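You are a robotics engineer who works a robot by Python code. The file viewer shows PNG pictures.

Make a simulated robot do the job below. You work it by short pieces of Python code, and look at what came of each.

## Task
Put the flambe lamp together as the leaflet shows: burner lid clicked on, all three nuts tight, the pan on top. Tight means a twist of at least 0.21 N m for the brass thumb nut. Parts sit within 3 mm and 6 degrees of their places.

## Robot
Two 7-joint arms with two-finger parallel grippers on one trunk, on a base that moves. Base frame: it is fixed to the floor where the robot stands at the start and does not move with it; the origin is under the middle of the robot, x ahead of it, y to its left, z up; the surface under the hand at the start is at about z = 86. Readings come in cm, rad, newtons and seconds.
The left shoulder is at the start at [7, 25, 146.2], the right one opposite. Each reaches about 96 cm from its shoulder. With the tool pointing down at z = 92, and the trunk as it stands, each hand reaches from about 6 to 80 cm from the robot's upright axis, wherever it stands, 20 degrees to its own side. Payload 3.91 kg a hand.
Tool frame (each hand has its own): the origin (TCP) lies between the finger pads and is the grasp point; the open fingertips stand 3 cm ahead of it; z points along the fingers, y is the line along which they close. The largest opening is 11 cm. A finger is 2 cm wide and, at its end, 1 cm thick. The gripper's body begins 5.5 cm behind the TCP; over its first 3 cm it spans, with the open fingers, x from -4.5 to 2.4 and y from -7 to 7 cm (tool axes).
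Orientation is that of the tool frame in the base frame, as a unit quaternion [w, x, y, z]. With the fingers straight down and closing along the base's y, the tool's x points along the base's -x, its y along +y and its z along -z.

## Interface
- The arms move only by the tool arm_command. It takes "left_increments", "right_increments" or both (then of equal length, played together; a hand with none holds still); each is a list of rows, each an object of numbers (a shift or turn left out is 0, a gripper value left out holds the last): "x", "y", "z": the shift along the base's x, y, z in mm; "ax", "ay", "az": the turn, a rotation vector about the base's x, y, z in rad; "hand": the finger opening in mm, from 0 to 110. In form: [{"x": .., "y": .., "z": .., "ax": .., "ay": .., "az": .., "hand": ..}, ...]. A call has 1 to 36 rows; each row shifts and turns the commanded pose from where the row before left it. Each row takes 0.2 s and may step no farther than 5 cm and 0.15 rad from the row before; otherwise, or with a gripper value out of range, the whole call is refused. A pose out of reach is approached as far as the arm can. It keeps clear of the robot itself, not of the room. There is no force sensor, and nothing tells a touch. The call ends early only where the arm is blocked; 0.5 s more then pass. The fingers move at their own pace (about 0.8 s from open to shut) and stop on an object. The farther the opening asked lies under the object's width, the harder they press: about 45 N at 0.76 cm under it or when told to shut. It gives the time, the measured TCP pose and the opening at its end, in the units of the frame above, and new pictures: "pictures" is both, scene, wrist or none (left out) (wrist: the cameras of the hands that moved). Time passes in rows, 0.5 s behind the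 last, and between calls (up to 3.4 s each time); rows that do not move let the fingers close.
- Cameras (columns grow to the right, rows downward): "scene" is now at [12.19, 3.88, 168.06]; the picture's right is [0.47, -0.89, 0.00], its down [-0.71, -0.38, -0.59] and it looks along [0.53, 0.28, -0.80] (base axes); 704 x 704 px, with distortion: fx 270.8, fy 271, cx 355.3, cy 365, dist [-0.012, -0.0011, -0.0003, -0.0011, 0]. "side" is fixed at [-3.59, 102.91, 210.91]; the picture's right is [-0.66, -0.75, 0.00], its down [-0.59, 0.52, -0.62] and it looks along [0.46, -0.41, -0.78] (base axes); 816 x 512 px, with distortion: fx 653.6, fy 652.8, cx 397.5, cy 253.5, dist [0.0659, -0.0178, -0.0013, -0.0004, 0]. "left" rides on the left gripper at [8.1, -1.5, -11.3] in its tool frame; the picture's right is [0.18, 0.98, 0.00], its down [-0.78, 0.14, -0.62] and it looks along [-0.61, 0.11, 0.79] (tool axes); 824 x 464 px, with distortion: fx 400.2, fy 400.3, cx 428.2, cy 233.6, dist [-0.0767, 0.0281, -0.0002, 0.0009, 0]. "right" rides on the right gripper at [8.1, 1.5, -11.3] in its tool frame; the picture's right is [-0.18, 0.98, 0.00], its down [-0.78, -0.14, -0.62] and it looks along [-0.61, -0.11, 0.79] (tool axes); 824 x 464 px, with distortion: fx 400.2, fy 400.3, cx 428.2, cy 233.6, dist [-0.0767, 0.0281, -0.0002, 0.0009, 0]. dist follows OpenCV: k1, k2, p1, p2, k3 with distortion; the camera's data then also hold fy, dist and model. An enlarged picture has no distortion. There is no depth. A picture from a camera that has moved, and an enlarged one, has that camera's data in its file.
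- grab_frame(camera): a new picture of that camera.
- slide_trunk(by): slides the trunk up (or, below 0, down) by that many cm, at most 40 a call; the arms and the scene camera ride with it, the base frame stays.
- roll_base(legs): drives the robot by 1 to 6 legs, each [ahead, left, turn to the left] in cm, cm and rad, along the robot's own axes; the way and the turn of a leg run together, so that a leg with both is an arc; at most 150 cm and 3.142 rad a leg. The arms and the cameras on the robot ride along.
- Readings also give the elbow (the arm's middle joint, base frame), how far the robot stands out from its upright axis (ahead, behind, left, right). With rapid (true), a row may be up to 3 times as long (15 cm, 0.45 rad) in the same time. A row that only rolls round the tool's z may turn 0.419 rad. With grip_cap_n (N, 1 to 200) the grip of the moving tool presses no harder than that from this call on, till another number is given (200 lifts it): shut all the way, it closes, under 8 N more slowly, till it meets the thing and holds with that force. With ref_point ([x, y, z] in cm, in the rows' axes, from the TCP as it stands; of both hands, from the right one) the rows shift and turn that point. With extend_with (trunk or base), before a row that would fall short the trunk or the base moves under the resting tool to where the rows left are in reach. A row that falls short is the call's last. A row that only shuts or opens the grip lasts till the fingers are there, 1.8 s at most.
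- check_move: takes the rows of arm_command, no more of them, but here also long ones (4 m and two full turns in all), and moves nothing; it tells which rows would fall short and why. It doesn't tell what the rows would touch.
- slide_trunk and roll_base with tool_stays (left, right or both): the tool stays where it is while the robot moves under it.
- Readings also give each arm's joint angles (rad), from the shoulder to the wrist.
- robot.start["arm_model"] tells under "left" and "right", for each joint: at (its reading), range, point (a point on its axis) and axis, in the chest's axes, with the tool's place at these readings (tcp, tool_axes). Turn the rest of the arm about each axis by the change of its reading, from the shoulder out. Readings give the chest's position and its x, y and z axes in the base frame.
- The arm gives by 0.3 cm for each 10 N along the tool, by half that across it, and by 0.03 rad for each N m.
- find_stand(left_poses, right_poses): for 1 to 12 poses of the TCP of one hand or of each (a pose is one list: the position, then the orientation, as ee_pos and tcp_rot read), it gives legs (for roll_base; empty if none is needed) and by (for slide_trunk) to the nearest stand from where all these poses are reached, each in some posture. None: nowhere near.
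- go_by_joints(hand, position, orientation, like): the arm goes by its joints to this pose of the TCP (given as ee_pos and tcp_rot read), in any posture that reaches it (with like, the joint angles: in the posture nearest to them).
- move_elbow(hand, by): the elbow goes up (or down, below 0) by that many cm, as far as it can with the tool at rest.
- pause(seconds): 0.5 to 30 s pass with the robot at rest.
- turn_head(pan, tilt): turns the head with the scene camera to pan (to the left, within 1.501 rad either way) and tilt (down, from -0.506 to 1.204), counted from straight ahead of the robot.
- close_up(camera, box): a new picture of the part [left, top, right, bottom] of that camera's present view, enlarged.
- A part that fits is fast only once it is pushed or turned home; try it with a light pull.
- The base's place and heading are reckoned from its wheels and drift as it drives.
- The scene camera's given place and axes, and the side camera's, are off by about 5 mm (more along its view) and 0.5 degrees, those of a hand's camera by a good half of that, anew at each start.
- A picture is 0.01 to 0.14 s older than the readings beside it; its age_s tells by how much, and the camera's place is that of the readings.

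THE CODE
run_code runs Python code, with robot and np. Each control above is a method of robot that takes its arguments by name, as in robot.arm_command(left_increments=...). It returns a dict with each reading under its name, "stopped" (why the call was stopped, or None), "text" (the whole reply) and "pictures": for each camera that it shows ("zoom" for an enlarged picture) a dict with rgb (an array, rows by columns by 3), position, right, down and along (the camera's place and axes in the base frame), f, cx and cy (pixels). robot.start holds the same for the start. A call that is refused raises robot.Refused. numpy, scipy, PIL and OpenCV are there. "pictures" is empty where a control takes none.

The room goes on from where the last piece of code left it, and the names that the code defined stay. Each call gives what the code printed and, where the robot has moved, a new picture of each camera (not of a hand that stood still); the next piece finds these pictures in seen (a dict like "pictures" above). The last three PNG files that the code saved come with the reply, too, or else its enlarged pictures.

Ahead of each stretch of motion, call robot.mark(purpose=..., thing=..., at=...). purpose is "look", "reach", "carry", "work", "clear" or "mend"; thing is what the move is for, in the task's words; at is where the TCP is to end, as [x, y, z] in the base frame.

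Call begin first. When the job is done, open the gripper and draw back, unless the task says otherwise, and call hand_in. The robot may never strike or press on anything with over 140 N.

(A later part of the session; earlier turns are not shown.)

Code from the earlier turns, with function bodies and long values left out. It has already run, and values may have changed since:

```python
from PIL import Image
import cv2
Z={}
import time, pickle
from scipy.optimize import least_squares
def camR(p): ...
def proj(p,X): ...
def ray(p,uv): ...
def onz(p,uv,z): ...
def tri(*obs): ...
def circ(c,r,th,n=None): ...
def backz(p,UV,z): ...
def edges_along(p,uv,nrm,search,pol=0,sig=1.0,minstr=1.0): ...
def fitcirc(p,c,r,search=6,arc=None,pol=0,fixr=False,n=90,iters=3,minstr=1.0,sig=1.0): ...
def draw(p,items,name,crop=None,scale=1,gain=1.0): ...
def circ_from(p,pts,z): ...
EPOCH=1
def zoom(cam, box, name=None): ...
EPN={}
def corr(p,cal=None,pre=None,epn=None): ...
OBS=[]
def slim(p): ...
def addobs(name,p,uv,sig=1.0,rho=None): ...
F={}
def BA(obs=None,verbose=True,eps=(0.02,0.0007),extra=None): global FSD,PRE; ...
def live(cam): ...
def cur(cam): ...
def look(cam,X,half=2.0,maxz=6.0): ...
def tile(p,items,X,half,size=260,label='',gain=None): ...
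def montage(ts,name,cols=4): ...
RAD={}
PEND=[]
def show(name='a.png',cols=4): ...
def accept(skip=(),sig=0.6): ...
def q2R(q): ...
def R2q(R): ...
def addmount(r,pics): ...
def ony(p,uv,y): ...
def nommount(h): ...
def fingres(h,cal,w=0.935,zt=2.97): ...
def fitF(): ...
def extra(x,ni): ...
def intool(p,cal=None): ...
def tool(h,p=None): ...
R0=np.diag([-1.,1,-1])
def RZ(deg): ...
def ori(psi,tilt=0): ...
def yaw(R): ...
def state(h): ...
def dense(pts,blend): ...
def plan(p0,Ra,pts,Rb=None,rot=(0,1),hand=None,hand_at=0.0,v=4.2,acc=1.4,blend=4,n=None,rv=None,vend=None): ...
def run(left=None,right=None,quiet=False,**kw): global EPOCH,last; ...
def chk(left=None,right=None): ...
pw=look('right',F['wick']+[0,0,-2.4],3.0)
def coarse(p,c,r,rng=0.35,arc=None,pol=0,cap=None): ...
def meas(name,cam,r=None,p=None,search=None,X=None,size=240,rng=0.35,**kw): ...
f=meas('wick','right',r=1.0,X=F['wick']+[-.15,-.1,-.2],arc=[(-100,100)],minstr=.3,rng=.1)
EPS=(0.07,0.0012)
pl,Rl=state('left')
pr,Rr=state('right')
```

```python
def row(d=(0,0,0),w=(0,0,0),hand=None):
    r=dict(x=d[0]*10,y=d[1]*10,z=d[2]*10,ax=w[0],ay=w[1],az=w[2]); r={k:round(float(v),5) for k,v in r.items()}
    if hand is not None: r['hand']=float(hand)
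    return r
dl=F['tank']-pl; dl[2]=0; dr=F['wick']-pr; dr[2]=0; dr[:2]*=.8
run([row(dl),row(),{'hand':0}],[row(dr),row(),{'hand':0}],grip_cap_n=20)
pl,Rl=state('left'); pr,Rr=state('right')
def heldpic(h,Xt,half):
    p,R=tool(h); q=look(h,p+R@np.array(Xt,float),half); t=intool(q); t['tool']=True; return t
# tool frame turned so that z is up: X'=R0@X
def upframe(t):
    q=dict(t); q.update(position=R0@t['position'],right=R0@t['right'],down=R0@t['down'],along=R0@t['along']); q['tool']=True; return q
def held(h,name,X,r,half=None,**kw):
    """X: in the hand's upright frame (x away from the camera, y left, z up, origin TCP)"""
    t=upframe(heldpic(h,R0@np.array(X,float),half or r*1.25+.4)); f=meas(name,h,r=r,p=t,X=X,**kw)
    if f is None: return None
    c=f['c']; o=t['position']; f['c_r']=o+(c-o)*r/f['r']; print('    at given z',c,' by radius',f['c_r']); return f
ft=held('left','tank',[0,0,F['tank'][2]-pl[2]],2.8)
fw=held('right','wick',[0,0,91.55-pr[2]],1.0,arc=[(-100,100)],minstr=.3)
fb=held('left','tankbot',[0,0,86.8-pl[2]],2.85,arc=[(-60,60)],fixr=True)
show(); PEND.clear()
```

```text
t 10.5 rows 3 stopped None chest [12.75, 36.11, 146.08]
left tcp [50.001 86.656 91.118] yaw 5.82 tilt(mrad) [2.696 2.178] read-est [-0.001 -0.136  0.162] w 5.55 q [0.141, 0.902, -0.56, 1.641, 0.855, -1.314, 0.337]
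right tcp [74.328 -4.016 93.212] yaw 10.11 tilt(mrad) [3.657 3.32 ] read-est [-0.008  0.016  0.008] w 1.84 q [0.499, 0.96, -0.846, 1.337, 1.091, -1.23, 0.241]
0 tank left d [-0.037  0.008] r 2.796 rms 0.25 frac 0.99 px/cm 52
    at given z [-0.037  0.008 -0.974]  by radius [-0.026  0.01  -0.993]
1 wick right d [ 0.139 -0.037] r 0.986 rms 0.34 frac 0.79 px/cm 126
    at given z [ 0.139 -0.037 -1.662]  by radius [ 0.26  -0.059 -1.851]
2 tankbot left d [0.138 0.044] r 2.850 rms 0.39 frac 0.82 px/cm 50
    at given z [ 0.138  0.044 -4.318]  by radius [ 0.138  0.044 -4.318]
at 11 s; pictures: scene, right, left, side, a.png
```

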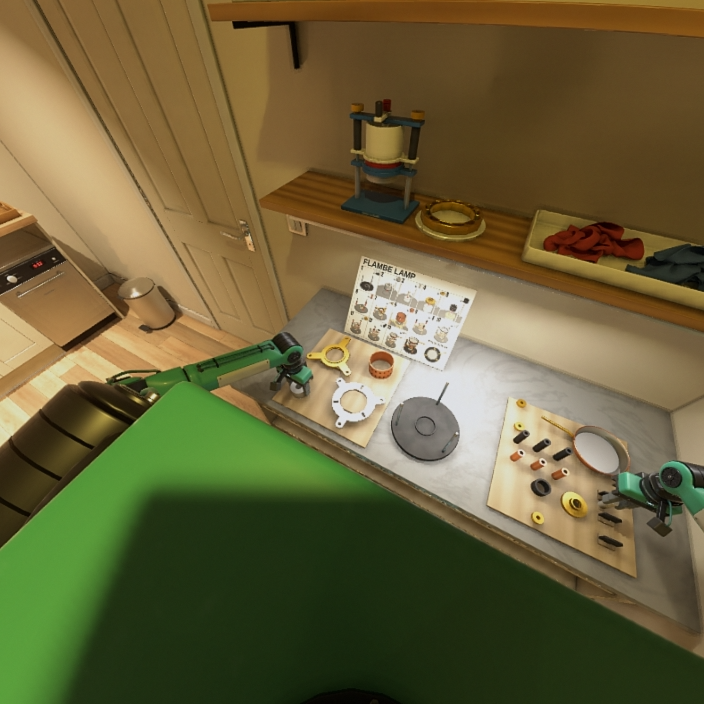

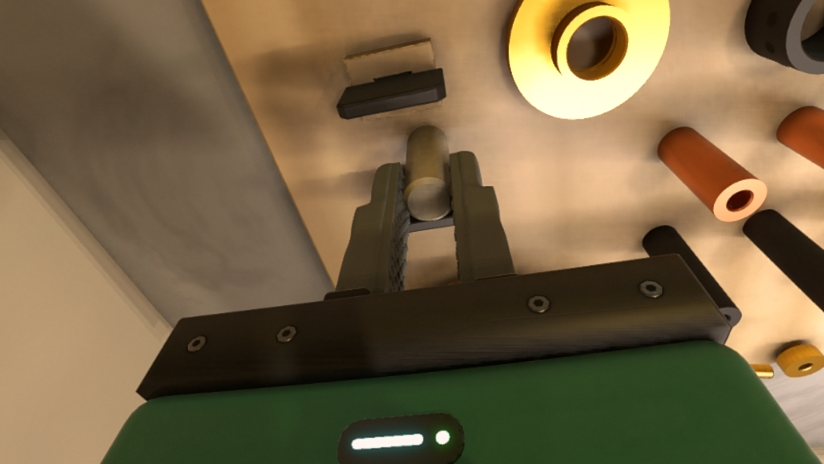

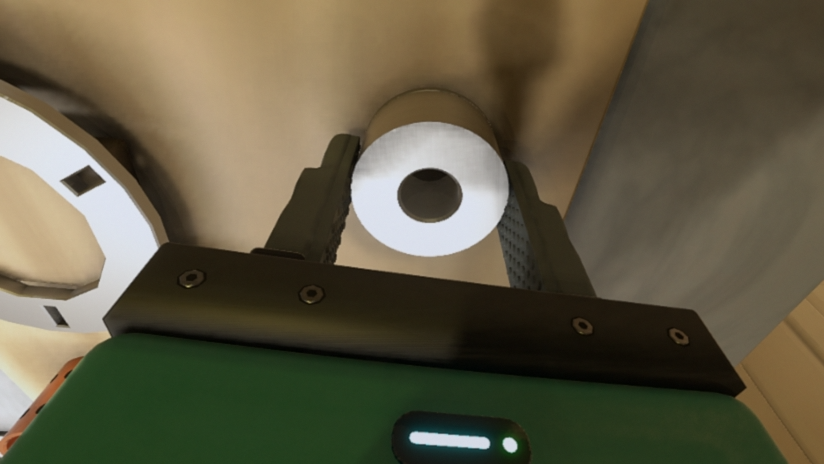

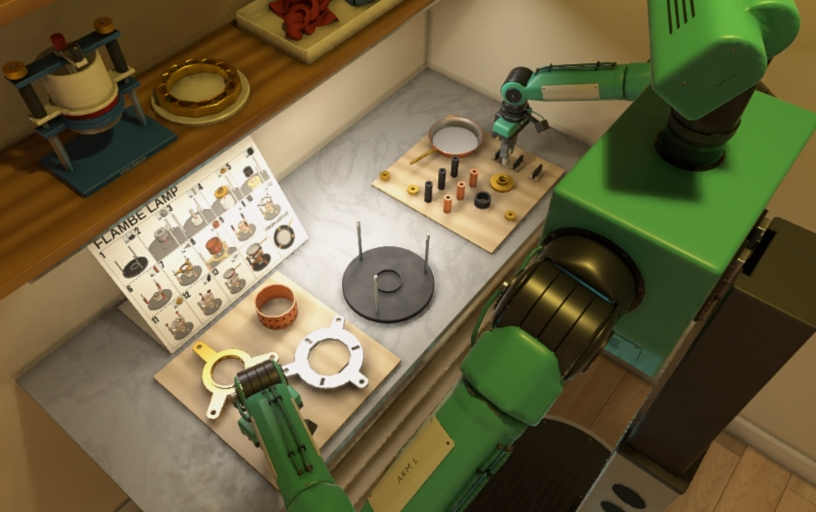

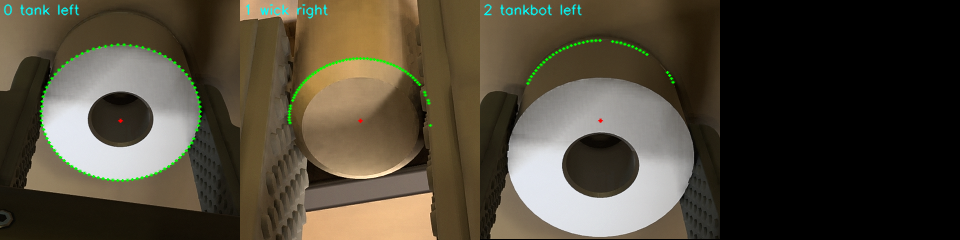

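```python
C=(F['rodA']+F['rodB']+F['rodC'])/3; print(C)
g=np.array([C[0]+.03,C[1],93.2])
rl=plan(pl,Rl,[[pl[0],pl[1],108],[g[0],g[1],108],g],ori(5),rot=(.15,.7),blend=[11,3.5],vend=(3,1.6))
chk(rl)
robot.mark(purpose="carry",thing="burner tank to the ring on the base",at=[C[0],C[1],91.3])
run(rl)
pl,Rl=state('left')
```

```text
[ 65.225  45.755 101.222]
21 every row is in reach
t 15.5 rows 21 stopped None chest [13.02, 36.12, 146.0]
left tcp [65.354 45.667 93.256] yaw 5.42 tilt(mrad) [-3.007 -0.339] read-est [-0.044 -0.087  0.164] w 5.55 q [0.684, 0.194, -1.173, 1.368, 0.695, -1.517, 0.932]
at 16 s; pictures: scene, left, side
```

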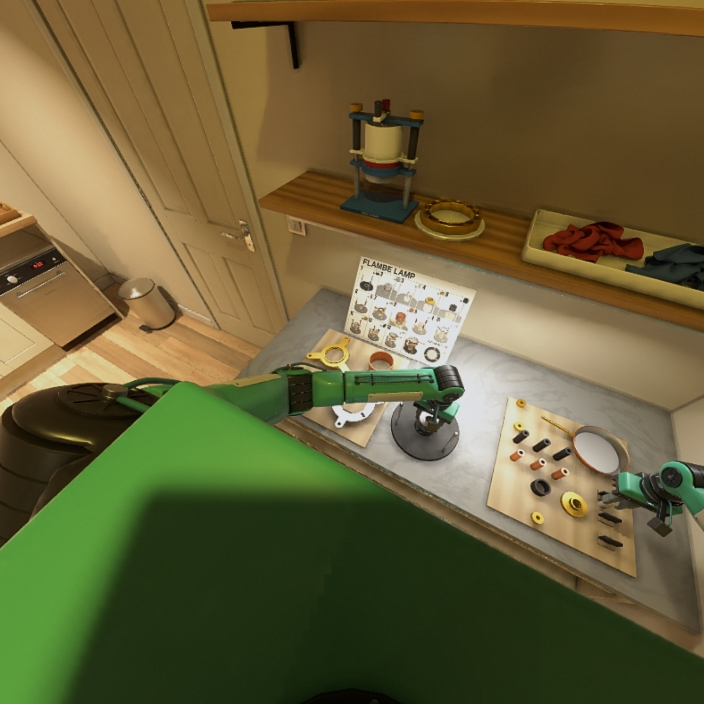

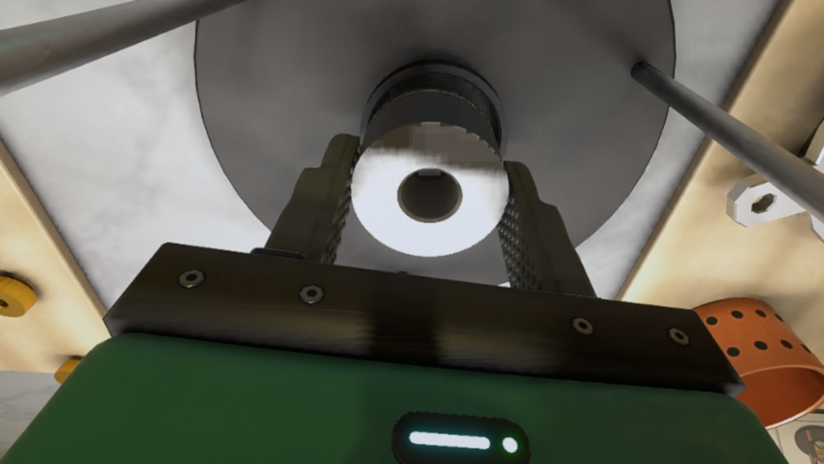

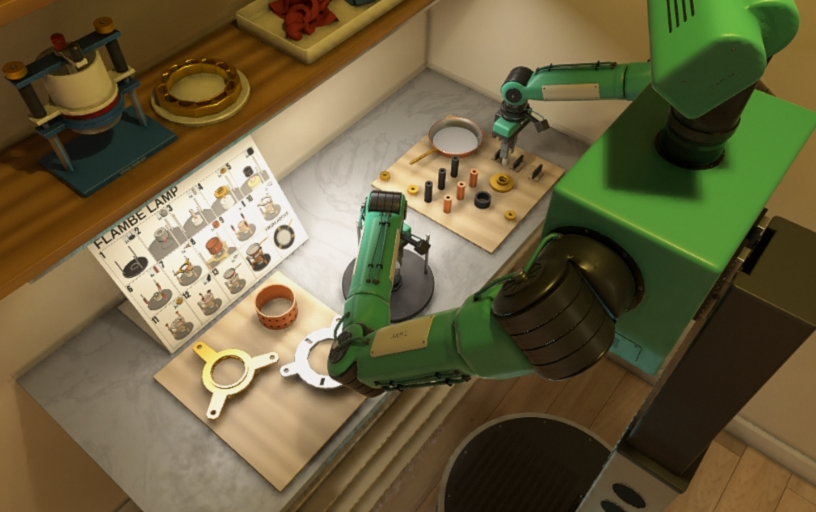

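```python
p=look('left',F['ring']+[0,0,1.5],3.6); Image.fromarray(np.clip(p['rgb']*1.6,0,255).astype(np.uint8)).save('b.png')
OBS[:]=[o for o in OBS if o['name']!='ring']
RAD['ring']=3.25
f1=meas('ring','left',arc=[(-65,65)],pol=-1,minstr=.3,size=400,rng=.25)
meas('ring','right',p=Z['r1_base'],arc=[(-80,80)],pol=-1,minstr=.3,size=400,rng=.2)
meas('ring','left',p=Z['lB'],arc=[(-80,80)],pol=-1,minstr=.3,size=400,rng=.2)
meas('ring','scene',p=Z['hB'],arc=[(-80,80)],pol=-1,minstr=.3,size=400,rng=.2)
meas('th1','left',size=400)
ft=held('left','tank',[0,0,-1],2.8,size=400,arc=[(60,300)])
show('a.png',3)
```

```text
0 ring left d [0.102 0.111] r 3.352 rms 0.25 frac 0.94 px/cm 44
1 ring right d [ 0.122 -0.031] r 3.324 rms 0.13 frac 1.00 px/cm 24
2 ring left d [ 0.328 -0.081] r 3.327 rms 0.13 frac 1.00 px/cm 24
3 ring scene d [0.251 0.202] r 3.294 rms 0.14 frac 1.00 px/cm 16
4 th1 left d [-0.069  0.004] r 0.564 rms 0.64 frac 0.77 px/cm 91
5 tank left d [-0.015  0.01 ] r 2.801 rms 0.28 frac 0.98 px/cm 52
    at given z [-0.015  0.01  -1.   ]  by radius [-0.018  0.009 -0.994]
at 16 s; pictures: b.png, a.png
```

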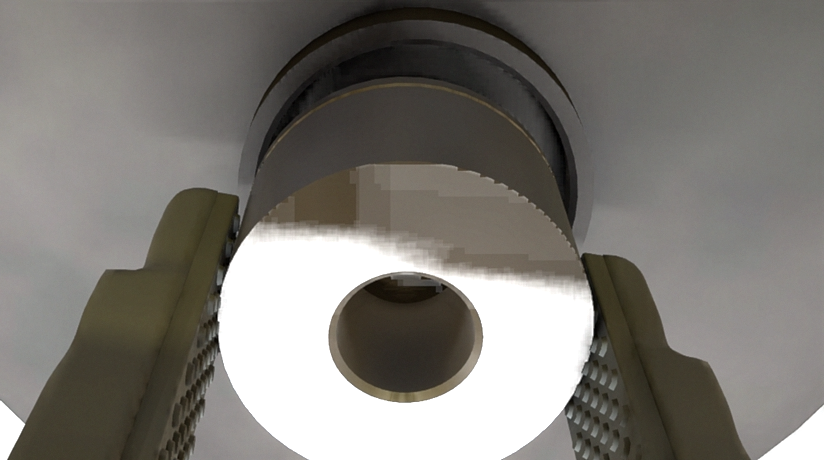

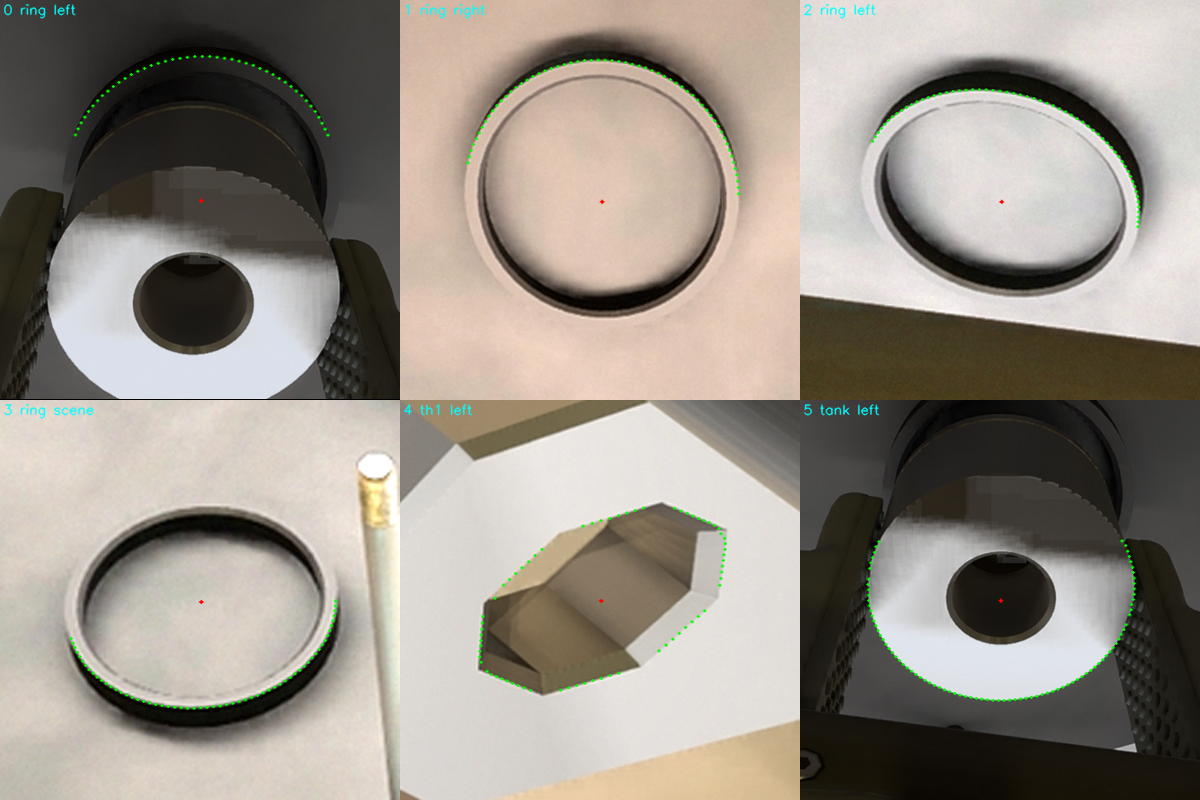

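```python
accept(skip=(5,),sig=1.0)
sol=BA(eps=EPS,extra=extra,verbose=False); fitF(); print(F['ring'],FSD['ring'],EPN[('left',EPOCH)])
f1=meas('ring','left',arc=[(-65,65)],pol=-1,minstr=.3,rng=.1)
meas('ring','right',p=Z['r1_base'],arc=[(-80,80)],pol=-1,minstr=.3,rng=.1)
meas('ring','left',p=Z['lB'],arc=[(-80,80)],pol=-1,minstr=.3,rng=.1)
f2=meas('ringin','left',r=2.95,X=F['ring'],arc=[(-60,60)],pol=1,minstr=.3,rng=.08)
f3=meas('ringbot','left',r=3.29,X=F['ring']-[0,0,.5],arc=[(-45,45)],pol=1,minstr=.3,rng=.2,fixr=True)
show('a.png',5); PEND.clear()
pl,Rl=state('left')
TB=pl+Rl@R0@np.array([-.018,.01,-4.4]); print('tank bottom',TB,'ring',f1['c'],F['ring'])
```

```text
[65.227 45.783 87.82 ] [0.057 0.057 0.082] [-0.043  0.034 -0.008  0.     0.    -0.   ]
0 ring left d [-0.     0.006] r 3.283 rms 0.23 frac 0.94 px/cm 44
1 ring right d [-0.022 -0.014] r 3.285 rms 0.13 frac 1.00 px/cm 24
2 ring left d [ 0.004 -0.014] r 3.290 rms 0.13 frac 1.00 px/cm 25
3 ringin left d [0.018 0.012] r 2.993 rms 0.15 frac 0.98 px/cm 48
4 ringbot left d [-0.053 -0.01 ] r 3.290 rms 0.33 frac 1.00 px/cm 44
left tcp [65.403 45.635 93.298] yaw 5.40 tilt(mrad) [-2.969 -0.519] read-est [-0.093 -0.055  0.122] w 5.55 q [0.684, 0.194, -1.173, 1.368, 0.695, -1.517, 0.932]
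tank bottom [65.387 45.63  88.898] ring [65.227 45.789 87.82 ] [65.227 45.783 87.82 ]
at 16 s; pictures: a.png
```

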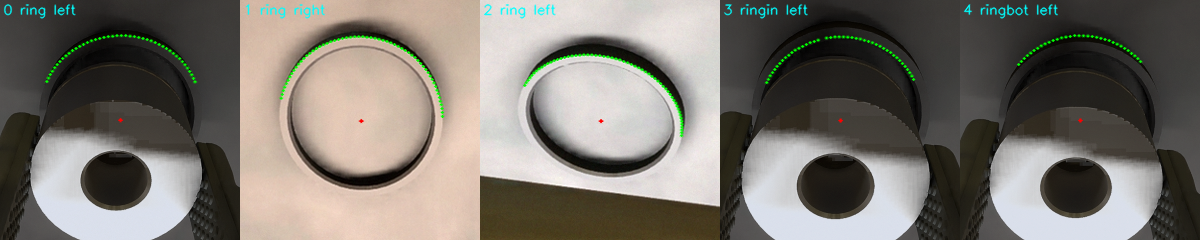

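```python
d=np.array([65.23-TB[0],45.785-TB[1],0])
run([row(d*.7+[0,0,-.2]),row(d*.3+[0,0,-.35]),row([0,0,-.4]),row([0,0,-.35]),row([0,0,-.2])])
pl,Rl=state('left')
f1=meas('ring','left',r=3.285,arc=[(-60,60)],pol=-1,minstr=.3,rng=.15)
ft=held('left','tank',[0,0,-1],2.8,arc=[(60,300)])
meas('th1','left')
show('a.png',4); print('tank top',pl+Rl@R0@ft['c_r'])
p=look('left',F['ring']+[0,0,1.5],3.6); Image.fromarray(np.clip(p['rgb']*1.6,0,255).astype(np.uint8)).save('b.png')
```

```text
t 16.8 rows 5 stopped None chest [13.02, 36.11, 146.0]
left tcp [65.093 45.866 91.717] yaw 5.31 tilt(mrad) [-3.891 -0.348] read-est [0.007 0.024 0.183] w 5.55 q [0.67, 0.194, -1.176, 1.342, 0.686, -1.485, 0.92]
0 ring left d [-0.191 -0.027] r 3.263 rms 0.24 frac 0.98 px/cm 44
1 tank left d [-0.016  0.011] r 2.801 rms 0.29 frac 0.98 px/cm 52
    at given z [-0.016  0.011 -1.   ]  by radius [-0.019  0.01  -0.994]
2 th1 left d [-0.165 -0.19 ] r 0.560 rms 0.66 frac 0.74 px/cm 95
tank top [65.073 45.87  90.723]
at 17 s; pictures: scene, left, side, a.png, b.png
```

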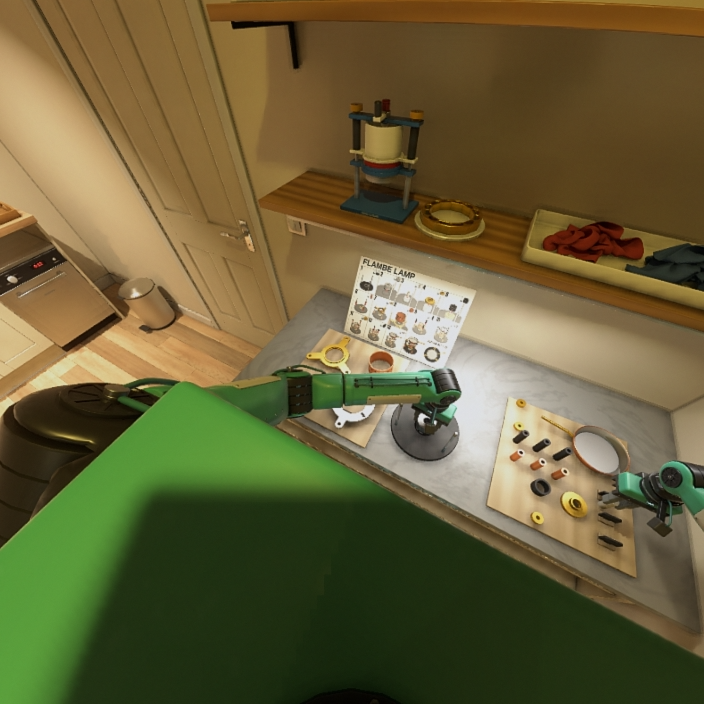

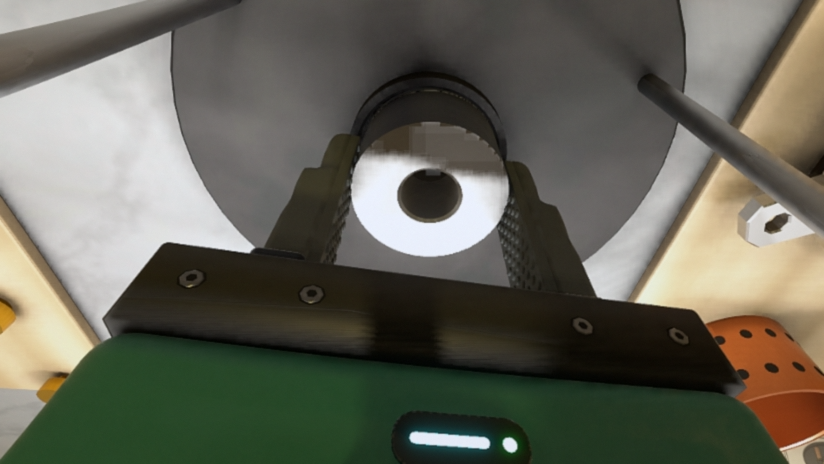

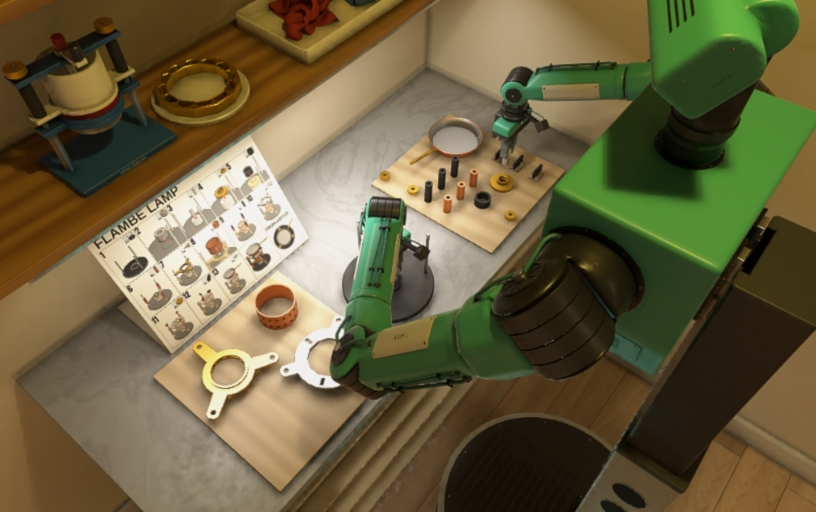

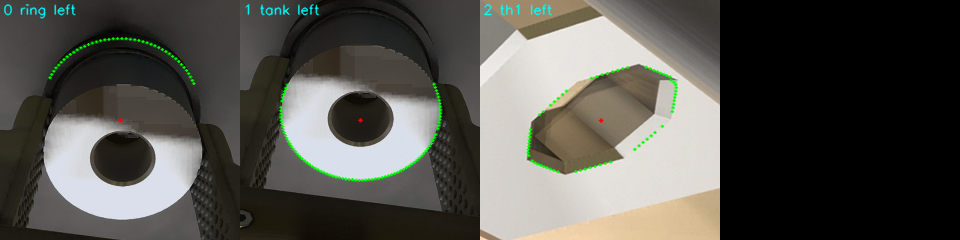

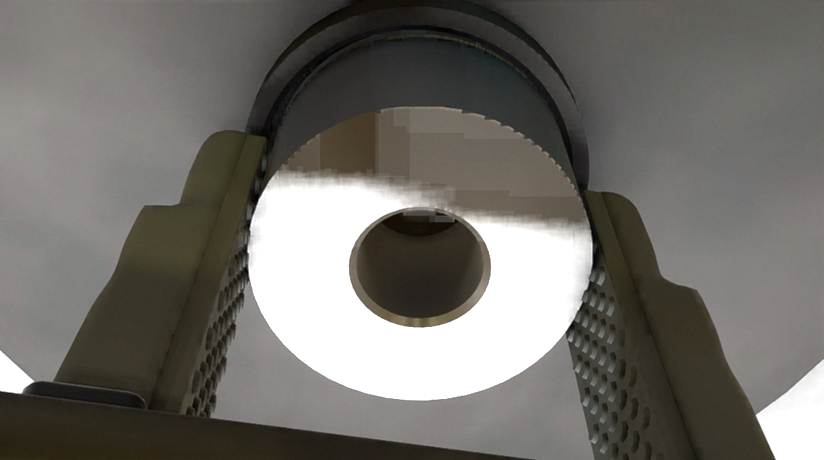

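```python
PEND.clear()
SC=(F['sh1']+F['sh2']+F['sh3'])/3
def phase(ns):
    c=np.mean([F[n] for n in ns],0); a=[np.arctan2(*(F[n]-c)[1::-1]) for n in ns]; return np.degrees(np.angle(np.mean(np.exp(3j*np.array(a))))/3)
print(SC,phase(['sh1','sh2','sh3']),phase(['rodA','rodB','rodC']),phase(['th1','th2','th3']))
pr,Rr=state('right')
gl=np.array([SC[0],SC[1],93.6])
rl=[{'hand':70.}]+plan(pl,Rl,[[pl[0],pl[1],108],[gl[0],gl[1]-4,108],gl+[0,0,3],gl],ori(0),rot=(.25,.8),hand=92,hand_at=.35,blend=[4.5,11,3])
gr=np.array([C[0]-.18,C[1],98.6])
rr=[row()]*8+plan(pr,Rr,[[pr[0],pr[1],102],[72,32,102],[gr[0],gr[1],101],gr],ori(10),blend=[4,8,2])
chk(rl,rr); print(len(rl),len(rr))
robot.mark(purpose="carry",thing="wick to the tank (right hand); the left lets go of the tank and goes to the spider",at=[gr[0],gr[1],94.2])
run(rl,rr)
pl,Rl=state('left'); pr,Rr=state('right')
```

```text
[68.652 86.39  88.743] 9.447725959961112 4.221986201904115 -50.541029546531405
right tcp [74.366 -4.108 93.036] yaw 10.12 tilt(mrad) [4.452 3.569] read-est [ 0.014  0.088 -0.026] w 1.84 q [0.499, 0.963, -0.846, 1.34, 1.091, -1.23, 0.243]
26 every row is in reach
20 26
t 23.7 rows 26 stopped None chest [12.96, 36.56, 146.11]
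left tcp [68.567 86.409 93.738] yaw -0.30 tilt(mrad) [-1.493 -2.103] read-est [-0.017  0.031  0.162] w 9.23 q [0.707, 0.677, -0.902, 1.138, 0.97, -1.34, 0.127]
right tcp [65.257 46.019 98.856] yaw 9.99 tilt(mrad) [ 0.427 -0.126] read-est [-0.037  0.041 -0.086] w 1.84 q [0.719, 0.199, -1.136, 1.475, 0.719, -1.637, 1.051]
at 24 s; pictures: scene, right, left, side
```

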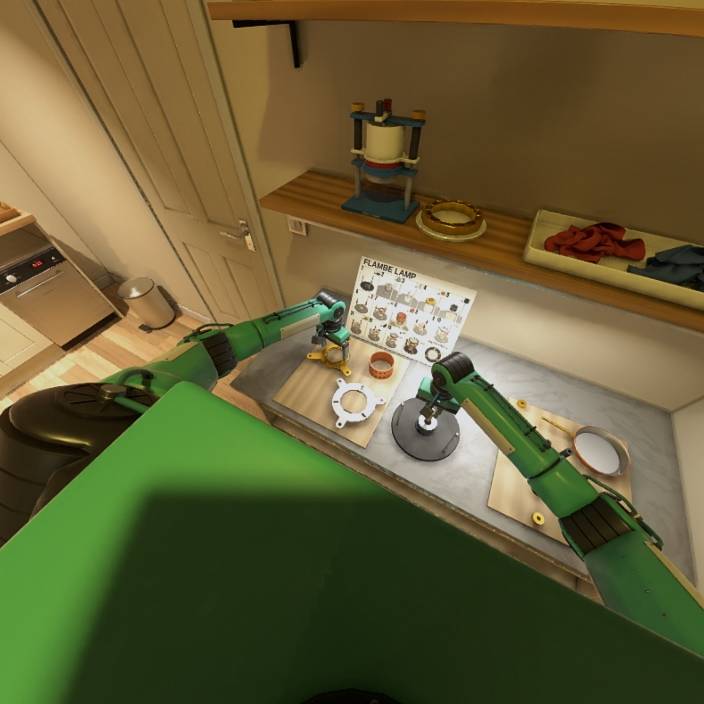

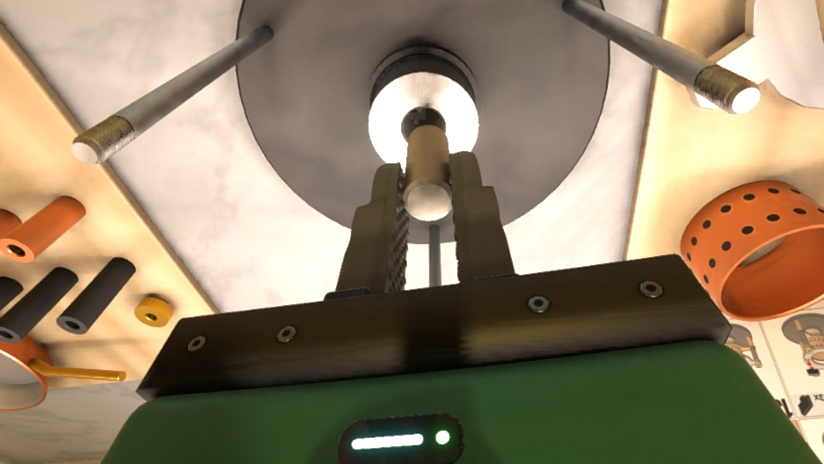

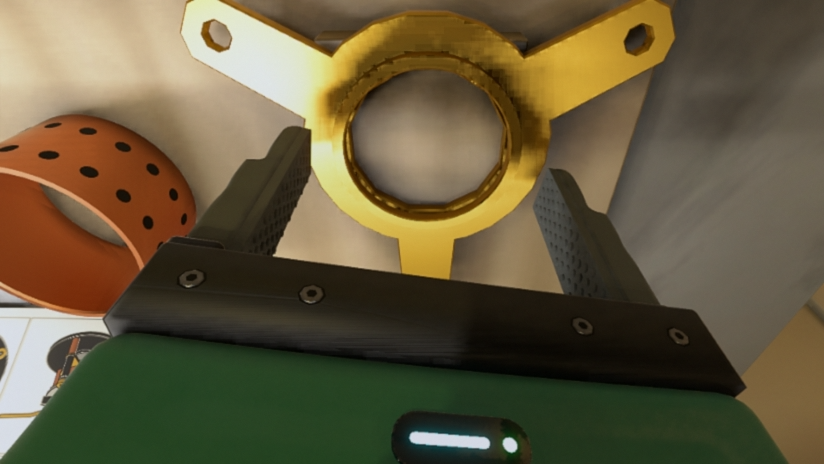

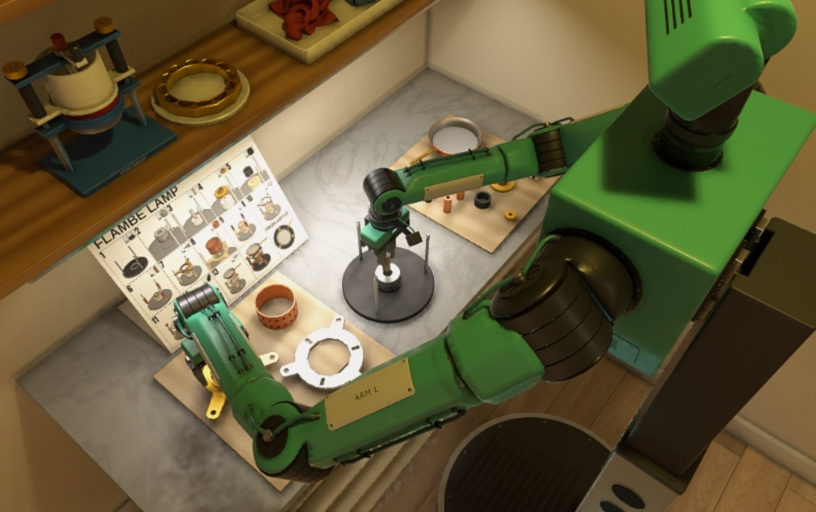

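```python
F['tank2']=np.array([65.23,45.785,90.8]); RAD['tank2']=2.8
for n in ['rodB','rodC']: meas(n,'right',pol=-1)
for n in ['cu1','bk1','nut3']: meas(n,'right')
meas('tank2','right',arc=[(-120,120)],pol=-1); meas('tank2','side',pol=-1,arc=[(-140,140)]); 
meas('sh2','left',pol=1); meas('sh3','left',pol=1)
ft=held('right','wick',[0.14,0,-1.66],.986,arc=[(-80,80)],minstr=.3)
fb=held('right','wickbot',[0.14,0,-6.43],.986,arc=[(-70,70)],minstr=.3,fixr=True)
show('a.png',4)
p=look('side',F['tank2']+[0,0,2],3.6); Image.fromarray(p['rgb']).save('b.png')
p=look('left',SC,5.6); Image.fromarray(p['rgb']).save('c.png')
```

```text
0 rodB right d [ 0.038 -0.017] r 0.300 rms 0.30 frac 1.00 px/cm 183
1 rodC right d [ 0.044 -0.193] r 0.300 rms 0.27 frac 1.00 px/cm 167
2 cu1 right d [ 0.068 -0.253] r 1.007 rms 0.09 frac 0.82 px/cm 61
3 bk1 right d [ 0.107 -0.26 ] r 1.005 rms 0.22 frac 0.99 px/cm 58
4 nut3 right d [ 0.477 -0.161] r 1.404 rms 0.64 frac 0.30 px/cm 47
5 tank2 right d [-0.007 -0.035] r 2.798 rms 0.11 frac 0.98 px/cm 50
6 tank2 side d [-0.059  0.126] r 2.807 rms 0.16 frac 0.94 px/cm 26
7 sh2 left d [-0.064 -0.071] r 0.567 rms 0.75 frac 0.68 px/cm 119
8 sh3 left d [-0.044 -0.078] r 0.565 rms 0.71 frac 0.69 px/cm 119
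9 wick right d [ 0.007 -0.038] r 0.993 rms 0.22 frac 0.90 px/cm 128
    at given z [ 0.147 -0.038 -1.66 ]  by radius [ 0.092 -0.028 -1.573]
10 wickbot right d [-0.045 -0.054] r 0.986 rms 0.31 frac 0.98 px/cm 119
    at given z [ 0.095 -0.054 -6.43 ]  by radius [ 0.095 -0.054 -6.43 ]
at 24 s; pictures: a.png, b.png, c.png
```

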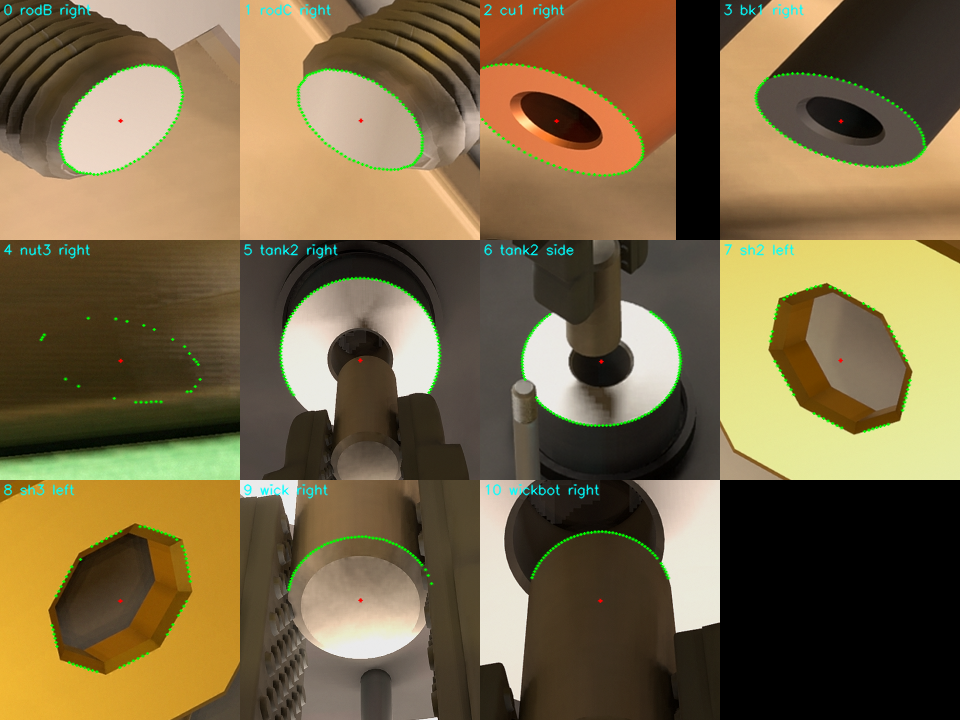

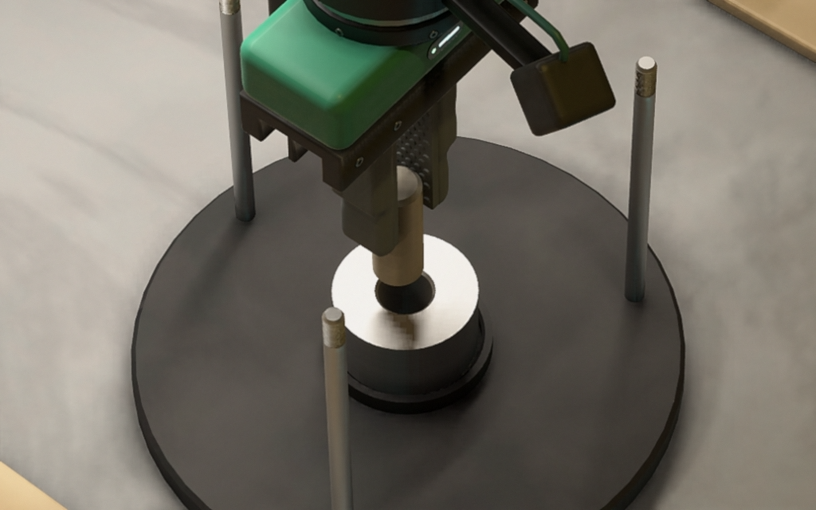

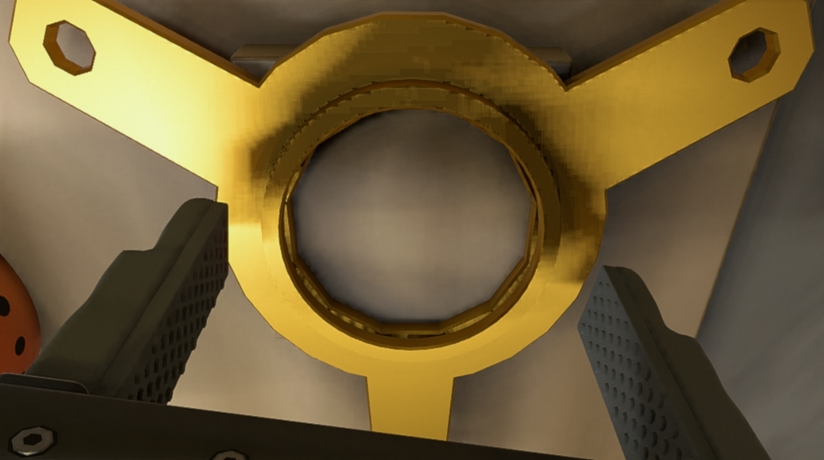

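```python
accept(skip=(4,9,10),sig=0.6)
t0=time.time(); sol=BA(eps=EPS,extra=extra); fitF(); print(time.time()-t0)
for n in ['rodA','rodB','rodC','ring','tank2','tank','cu1','bk1','sh2','th1','lid','collar','nut1']: print(n,F[n],FSD[n])
print(EPN[('right',EPOCH)],EPN[('left',EPOCH)])
pl,Rl=state('left'); pr,Rr=state('right')
WB=pr+Rr@R0@np.array([.1,-.05,-6.63]); print('wick bottom',WB,F['tank2']-WB)
```

```text
scene [ 0.285  0.112 -0.289] [0.181 0.192 0.041] sd [0.102 0.107 0.079] [0.073 0.073 0.065]
side [-0.153  0.163  0.083] [-0.055  0.062 -0.086] sd [0.168 0.152 0.103] [0.06  0.063 0.068]
left [-0.055  0.236  0.477] [-0.111  0.081 -0.068] sd [0.048 0.05  0.049] [0.107 0.083 0.07 ]
right [ 0.033 -0.068 -0.032] [-0.161  0.049 -0.128] sd [0.048 0.049 0.05 ] [0.071 0.064 0.066]
pre [ 0.071 -0.087  0.006] rms 0.3356853581557521 118
6.378051042556763
rodA [ 74.391  46.436 101.24 ] [0.054 0.057 0.054]
rodB [ 60.04   53.37  101.241] [0.053 0.053 0.054]
rodC [ 61.219  37.481 101.242] [0.054 0.053 0.054]
ring [65.215 45.762 87.841] [0.053 0.053 0.078]
tank2 [65.225 45.83  90.693] [0.063 0.055 0.085]
tank [50.077 86.509 90.172] [0.067 0.056 0.066]
cu1 [72.511 19.707 91.594] [0.064 0.059 0.067]
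bk1 [78.409 20.819 92.787] [0.066 0.061 0.069]
sh2 [65.411 77.749 88.76 ] [0.063 0.058 0.057]
th1 [63.412 61.618 88.971] [0.058 0.055 0.056]
lid [69.794  2.349 87.588] [0.074 0.066 0.073]
collar [68.397 11.11  88.994] [0.07  0.063 0.072]
nut1 [60.238  9.533 88.083] [0.069 0.064 0.071]
[ 0.06  -0.048  0.05   0.    -0.     0.   ] [ 0.039  0.043  0.018  0.    -0.     0.   ]
left tcp [68.608 86.461 93.764] yaw -0.26 tilt(mrad) [-1.342 -2.302] read-est [-0.058 -0.021  0.136] w 9.23 q [0.707, 0.677, -0.902, 1.138, 0.97, -1.34, 0.127]
right tcp [65.245 46.096 98.777] yaw 10.02 tilt(mrad) [ 0.705 -0.24 ] read-est [-0.025 -0.036 -0.007] w 1.84 q [0.719, 0.199, -1.136, 1.475, 0.719, -1.637, 1.051]
wick bottom [65.354 46.069 92.147] [-0.129 -0.239 -1.454]
at 24 s; pictures: none, as the robot has not moved
```

```python
def descend(d,dz,lat=1.0,v=0.9,acc=0.35,w=(0,0,0),vend=None):
    """shift d and turn w within the first lat cm of a straight descent of dz"""
    rows=plan(np.zeros(3),np.eye(3),[[0,0,-dz]],v=v,acc=acc,vend=vend); z=0;k0=0;out=[]
    for r in rows:
        z-=r['z']/10; k=min(1,z/lat); k=1-(1-k)**2
        out.append(row(np.array([d[0],d[1],0])*(k-k0)+[0,0,r['z']/10],np.array(w)*(k-k0))); k0=k
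    return out
d=F['tank2']-WB
run(right=descend(d*.9,4.3,lat=.7))
pr,Rr=state('right')
f=meas('tank2','right',arc=[(-70,70)],pol=-1)
ft=held('right','wick',[0.14,0,-1.66],.986,arc=[(-80,80)],minstr=.3)
meas('bk1','right'); meas('cu1','right')
show()
```

```text
t 25.4 rows 8 stopped None chest [12.98, 36.58, 146.12]
right tcp [64.941 45.63  94.419] yaw 9.96 tilt(mrad) [-3.448 -5.427] read-est [-0.101  0.11   0.101] w 1.84 q [0.679, 0.192, -1.159, 1.403, 0.677, -1.555, 1.025]
0 tank2 right d [-0.192 -0.208] r 2.781 rms 0.15 frac 1.00 px/cm 52
1 wick right d [ 0.003 -0.039] r 0.990 rms 0.28 frac 0.90 px/cm 128
    at given z [ 0.143 -0.039 -1.66 ]  by radius [ 0.112 -0.033 -1.612]
2 bk1 right d [-0.366  0.247] r 0.986 rms 0.22 frac 0.99 px/cm 62
3 cu1 right no fit
at 25 s; pictures: scene, right, side, a.png
```

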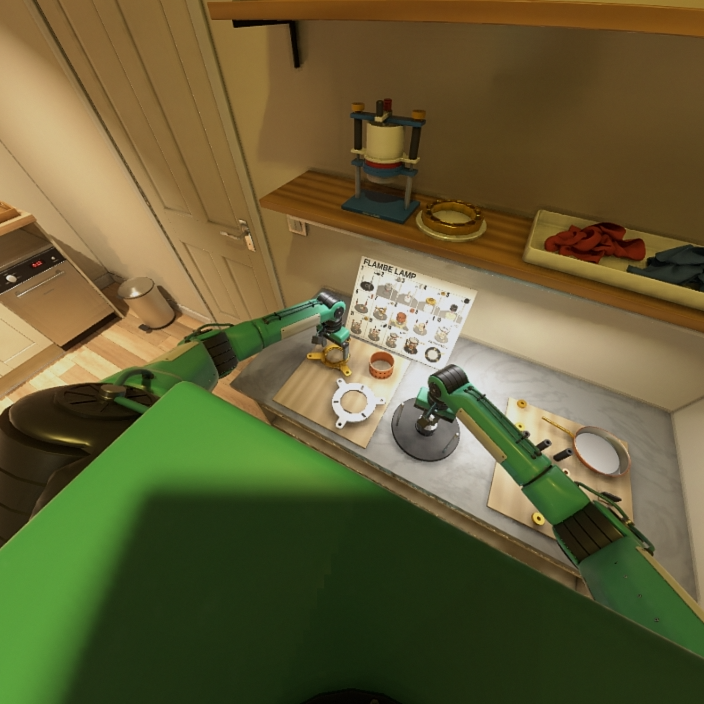

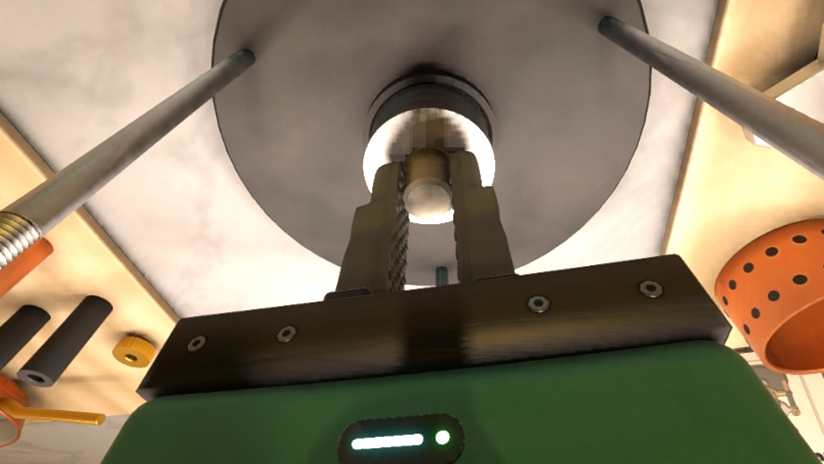

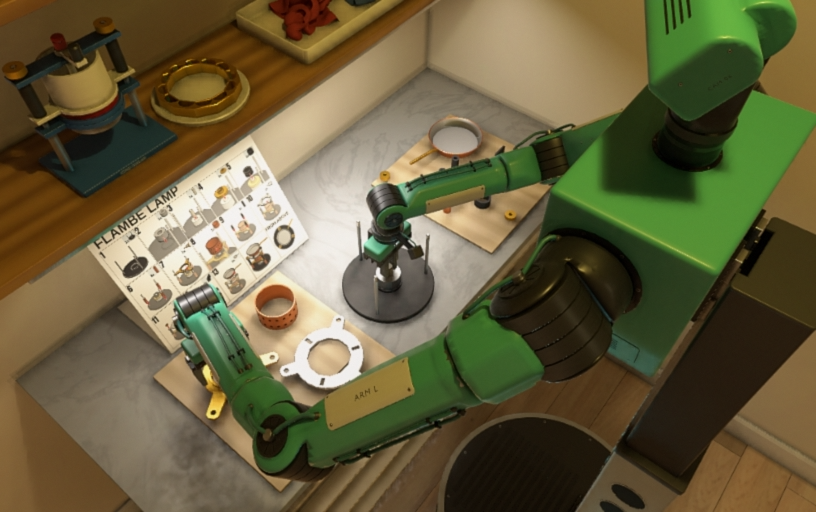

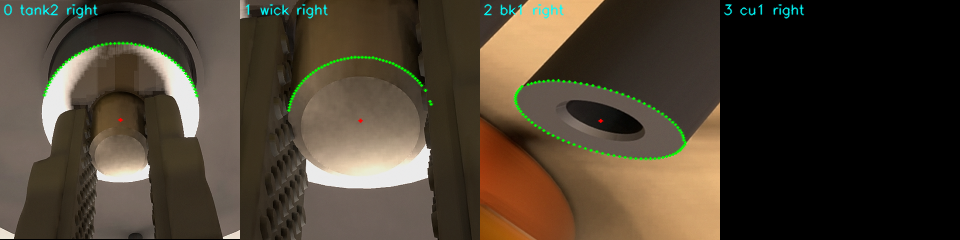

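```python
def resect(cam,eps=None,verbose=True):
    eps=eps or EPS; obs=[o for o in OBS if o['p']['cam']==cam and o['p']['ep']==EPOCH and o['name'] in F]
    def res(x,raw=False):
        out=np.array([(proj(corr(o['p'],epn=x),F[o['name']])[0]-o['uv'])/np.hypot(o['sig'],0.008*o['p']['f']/np.linalg.norm(F[o['name']]-o['p']['position'])) for o in obs])
        return out if raw else np.r_[out.ravel(),x[:3]/eps[0],x[3:]/eps[1]]
    s=least_squares(res,np.zeros(6),x_scale=[.1]*3+[.001]*3); EPN[(cam,EPOCH)]=s.x
    sd_=np.sqrt(np.diag(np.linalg.inv(s.jac.T@s.jac)))
    if verbose: print('resect',cam,s.x[:3],s.x[3:]*1000,'sd',sd_[:3],{o['name']:round(float(np.linalg.norm(e)),1) for o,e in zip(obs,res(s.x,True))})
accept(skip=(1,3))
meas('nut2','right'); meas('ring','right',r=3.285,arc=[(-60,60)],pol=-1,minstr=.3,fixr=True,rng=.3); meas('nut3','right')
show(); accept(skip=(2,))
resect('right',(0.3,0.01)); resect('right')
pr,Rr=state('right'); print(pr+Rr@R0@np.array([.1,-.05,-6.63]))
```

```text
0 nut2 right d [-0.341  0.148] r 1.384 rms 0.49 frac 0.98 px/cm 55
1 ring right d [-0.095 -0.072] r 3.285 rms 0.20 frac 1.00 px/cm 44
2 nut3 right no fit
resect right [ 0.214  0.167 -0.063] [-1.313  3.473  0.881] sd [0.04  0.038 0.056] {'tank2': 4.7, 'bk1': 1.0, 'nut2': 1.1, 'ring': 5.2}
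resect right [ 0.16   0.14  -0.107] [ 0.472  1.032 -0.014] sd [0.021 0.022 0.028] {'tank2': 5.4, 'bk1': 0.2, 'nut2': 0.4, 'ring': 5.0}
right tcp [64.991 45.776 94.593] yaw 9.92 tilt(mrad) [-4.257 -5.893] read-est [-0.151 -0.036 -0.073] w 1.84 q [0.679, 0.192, -1.159, 1.403, 0.677, -1.555, 1.025]
[65.137 45.716 87.964]
at 25 s; pictures: a.png
```

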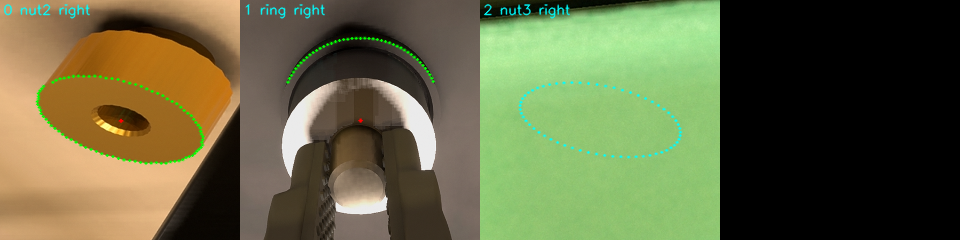

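```python
OBS[:]=[o for o in OBS if not(o['name']=='tank2' and o['p']['ep']==EPOCH)]
L=F['lid']; g=np.array([L[0],L[1],L[2]+3+.15])
rr=[{'hand':44.}]+plan(pr,Rr,[[pr[0],pr[1],101],[72,32,101.5],[g[0],g[1],99.5],g],ori(10),blend=[3,8,5],vend=(2,1.2))
robot.mark(purpose="reach",thing="burner lid",at=g.tolist())
run(right=rr)
pr,Rr=state('right'); print(g)
meas('lid','right',arc=[(-70,70)]); meas('cu3','right'); meas('cu2','right');meas('collar','right')
F['wick2']=np.array([65.15,45.72,93.0]); RAD['wick2']=.81
for c in('side','scene'): meas('wick2',c,minstr=.3,rng=.6); meas('tank2',c,pol=-1)
for n in['rodA','rodB','rodC']: meas(n,'scene',pol=-1)
show()
```

```text
t 29.9 rows 19 stopped None chest [12.79, 36.27, 146.11]
right tcp [69.706  2.092 90.778] yaw 10.06 tilt(mrad) [ 1.519 -0.521] read-est [0.004 0.088 0.142] w 4.44 q [0.435, 0.946, -0.906, 1.494, 0.998, -1.199, 0.438]
[69.794  2.349 90.738]
0 lid right d [-0.141 -0.04 ] r 3.137 rms 0.27 frac 1.00 px/cm 47
1 cu3 right d [0.395 0.026] r 1.027 rms 0.52 frac 0.19 px/cm 110
2 cu2 right d [-0.203 -0.148] r 0.993 rms 0.36 frac 0.56 px/cm 92
3 collar right d [-0.131 -0.108] r 2.082 rms 0.16 frac 0.98 px/cm 55
4 wick2 side d [-0.214  0.111] r 0.933 rms 0.47 frac 0.70 px/cm 26
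5 tank2 side d [-0.061 -0.141] r 2.809 rms 0.15 frac 0.98 px/cm 26
6 wick2 scene d [-0.164 -0.08 ] r 0.956 rms 0.33 frac 0.99 px/cm 19
7 tank2 scene d [-0.045 -0.144] r 2.810 rms 0.08 frac 1.00 px/cm 18
8 rodA scene d [ 0.016 -0.008] r 0.284 rms 0.22 frac 1.00 px/cm 19
9 rodB scene d [ 0.025 -0.011] r 0.294 rms 0.13 frac 1.00 px/cm 21
10 rodC scene d [ 0.019 -0.003] r 0.297 rms 0.07 frac 1.00 px/cm 21
at 30 s; pictures: scene, right, side, a.png
```

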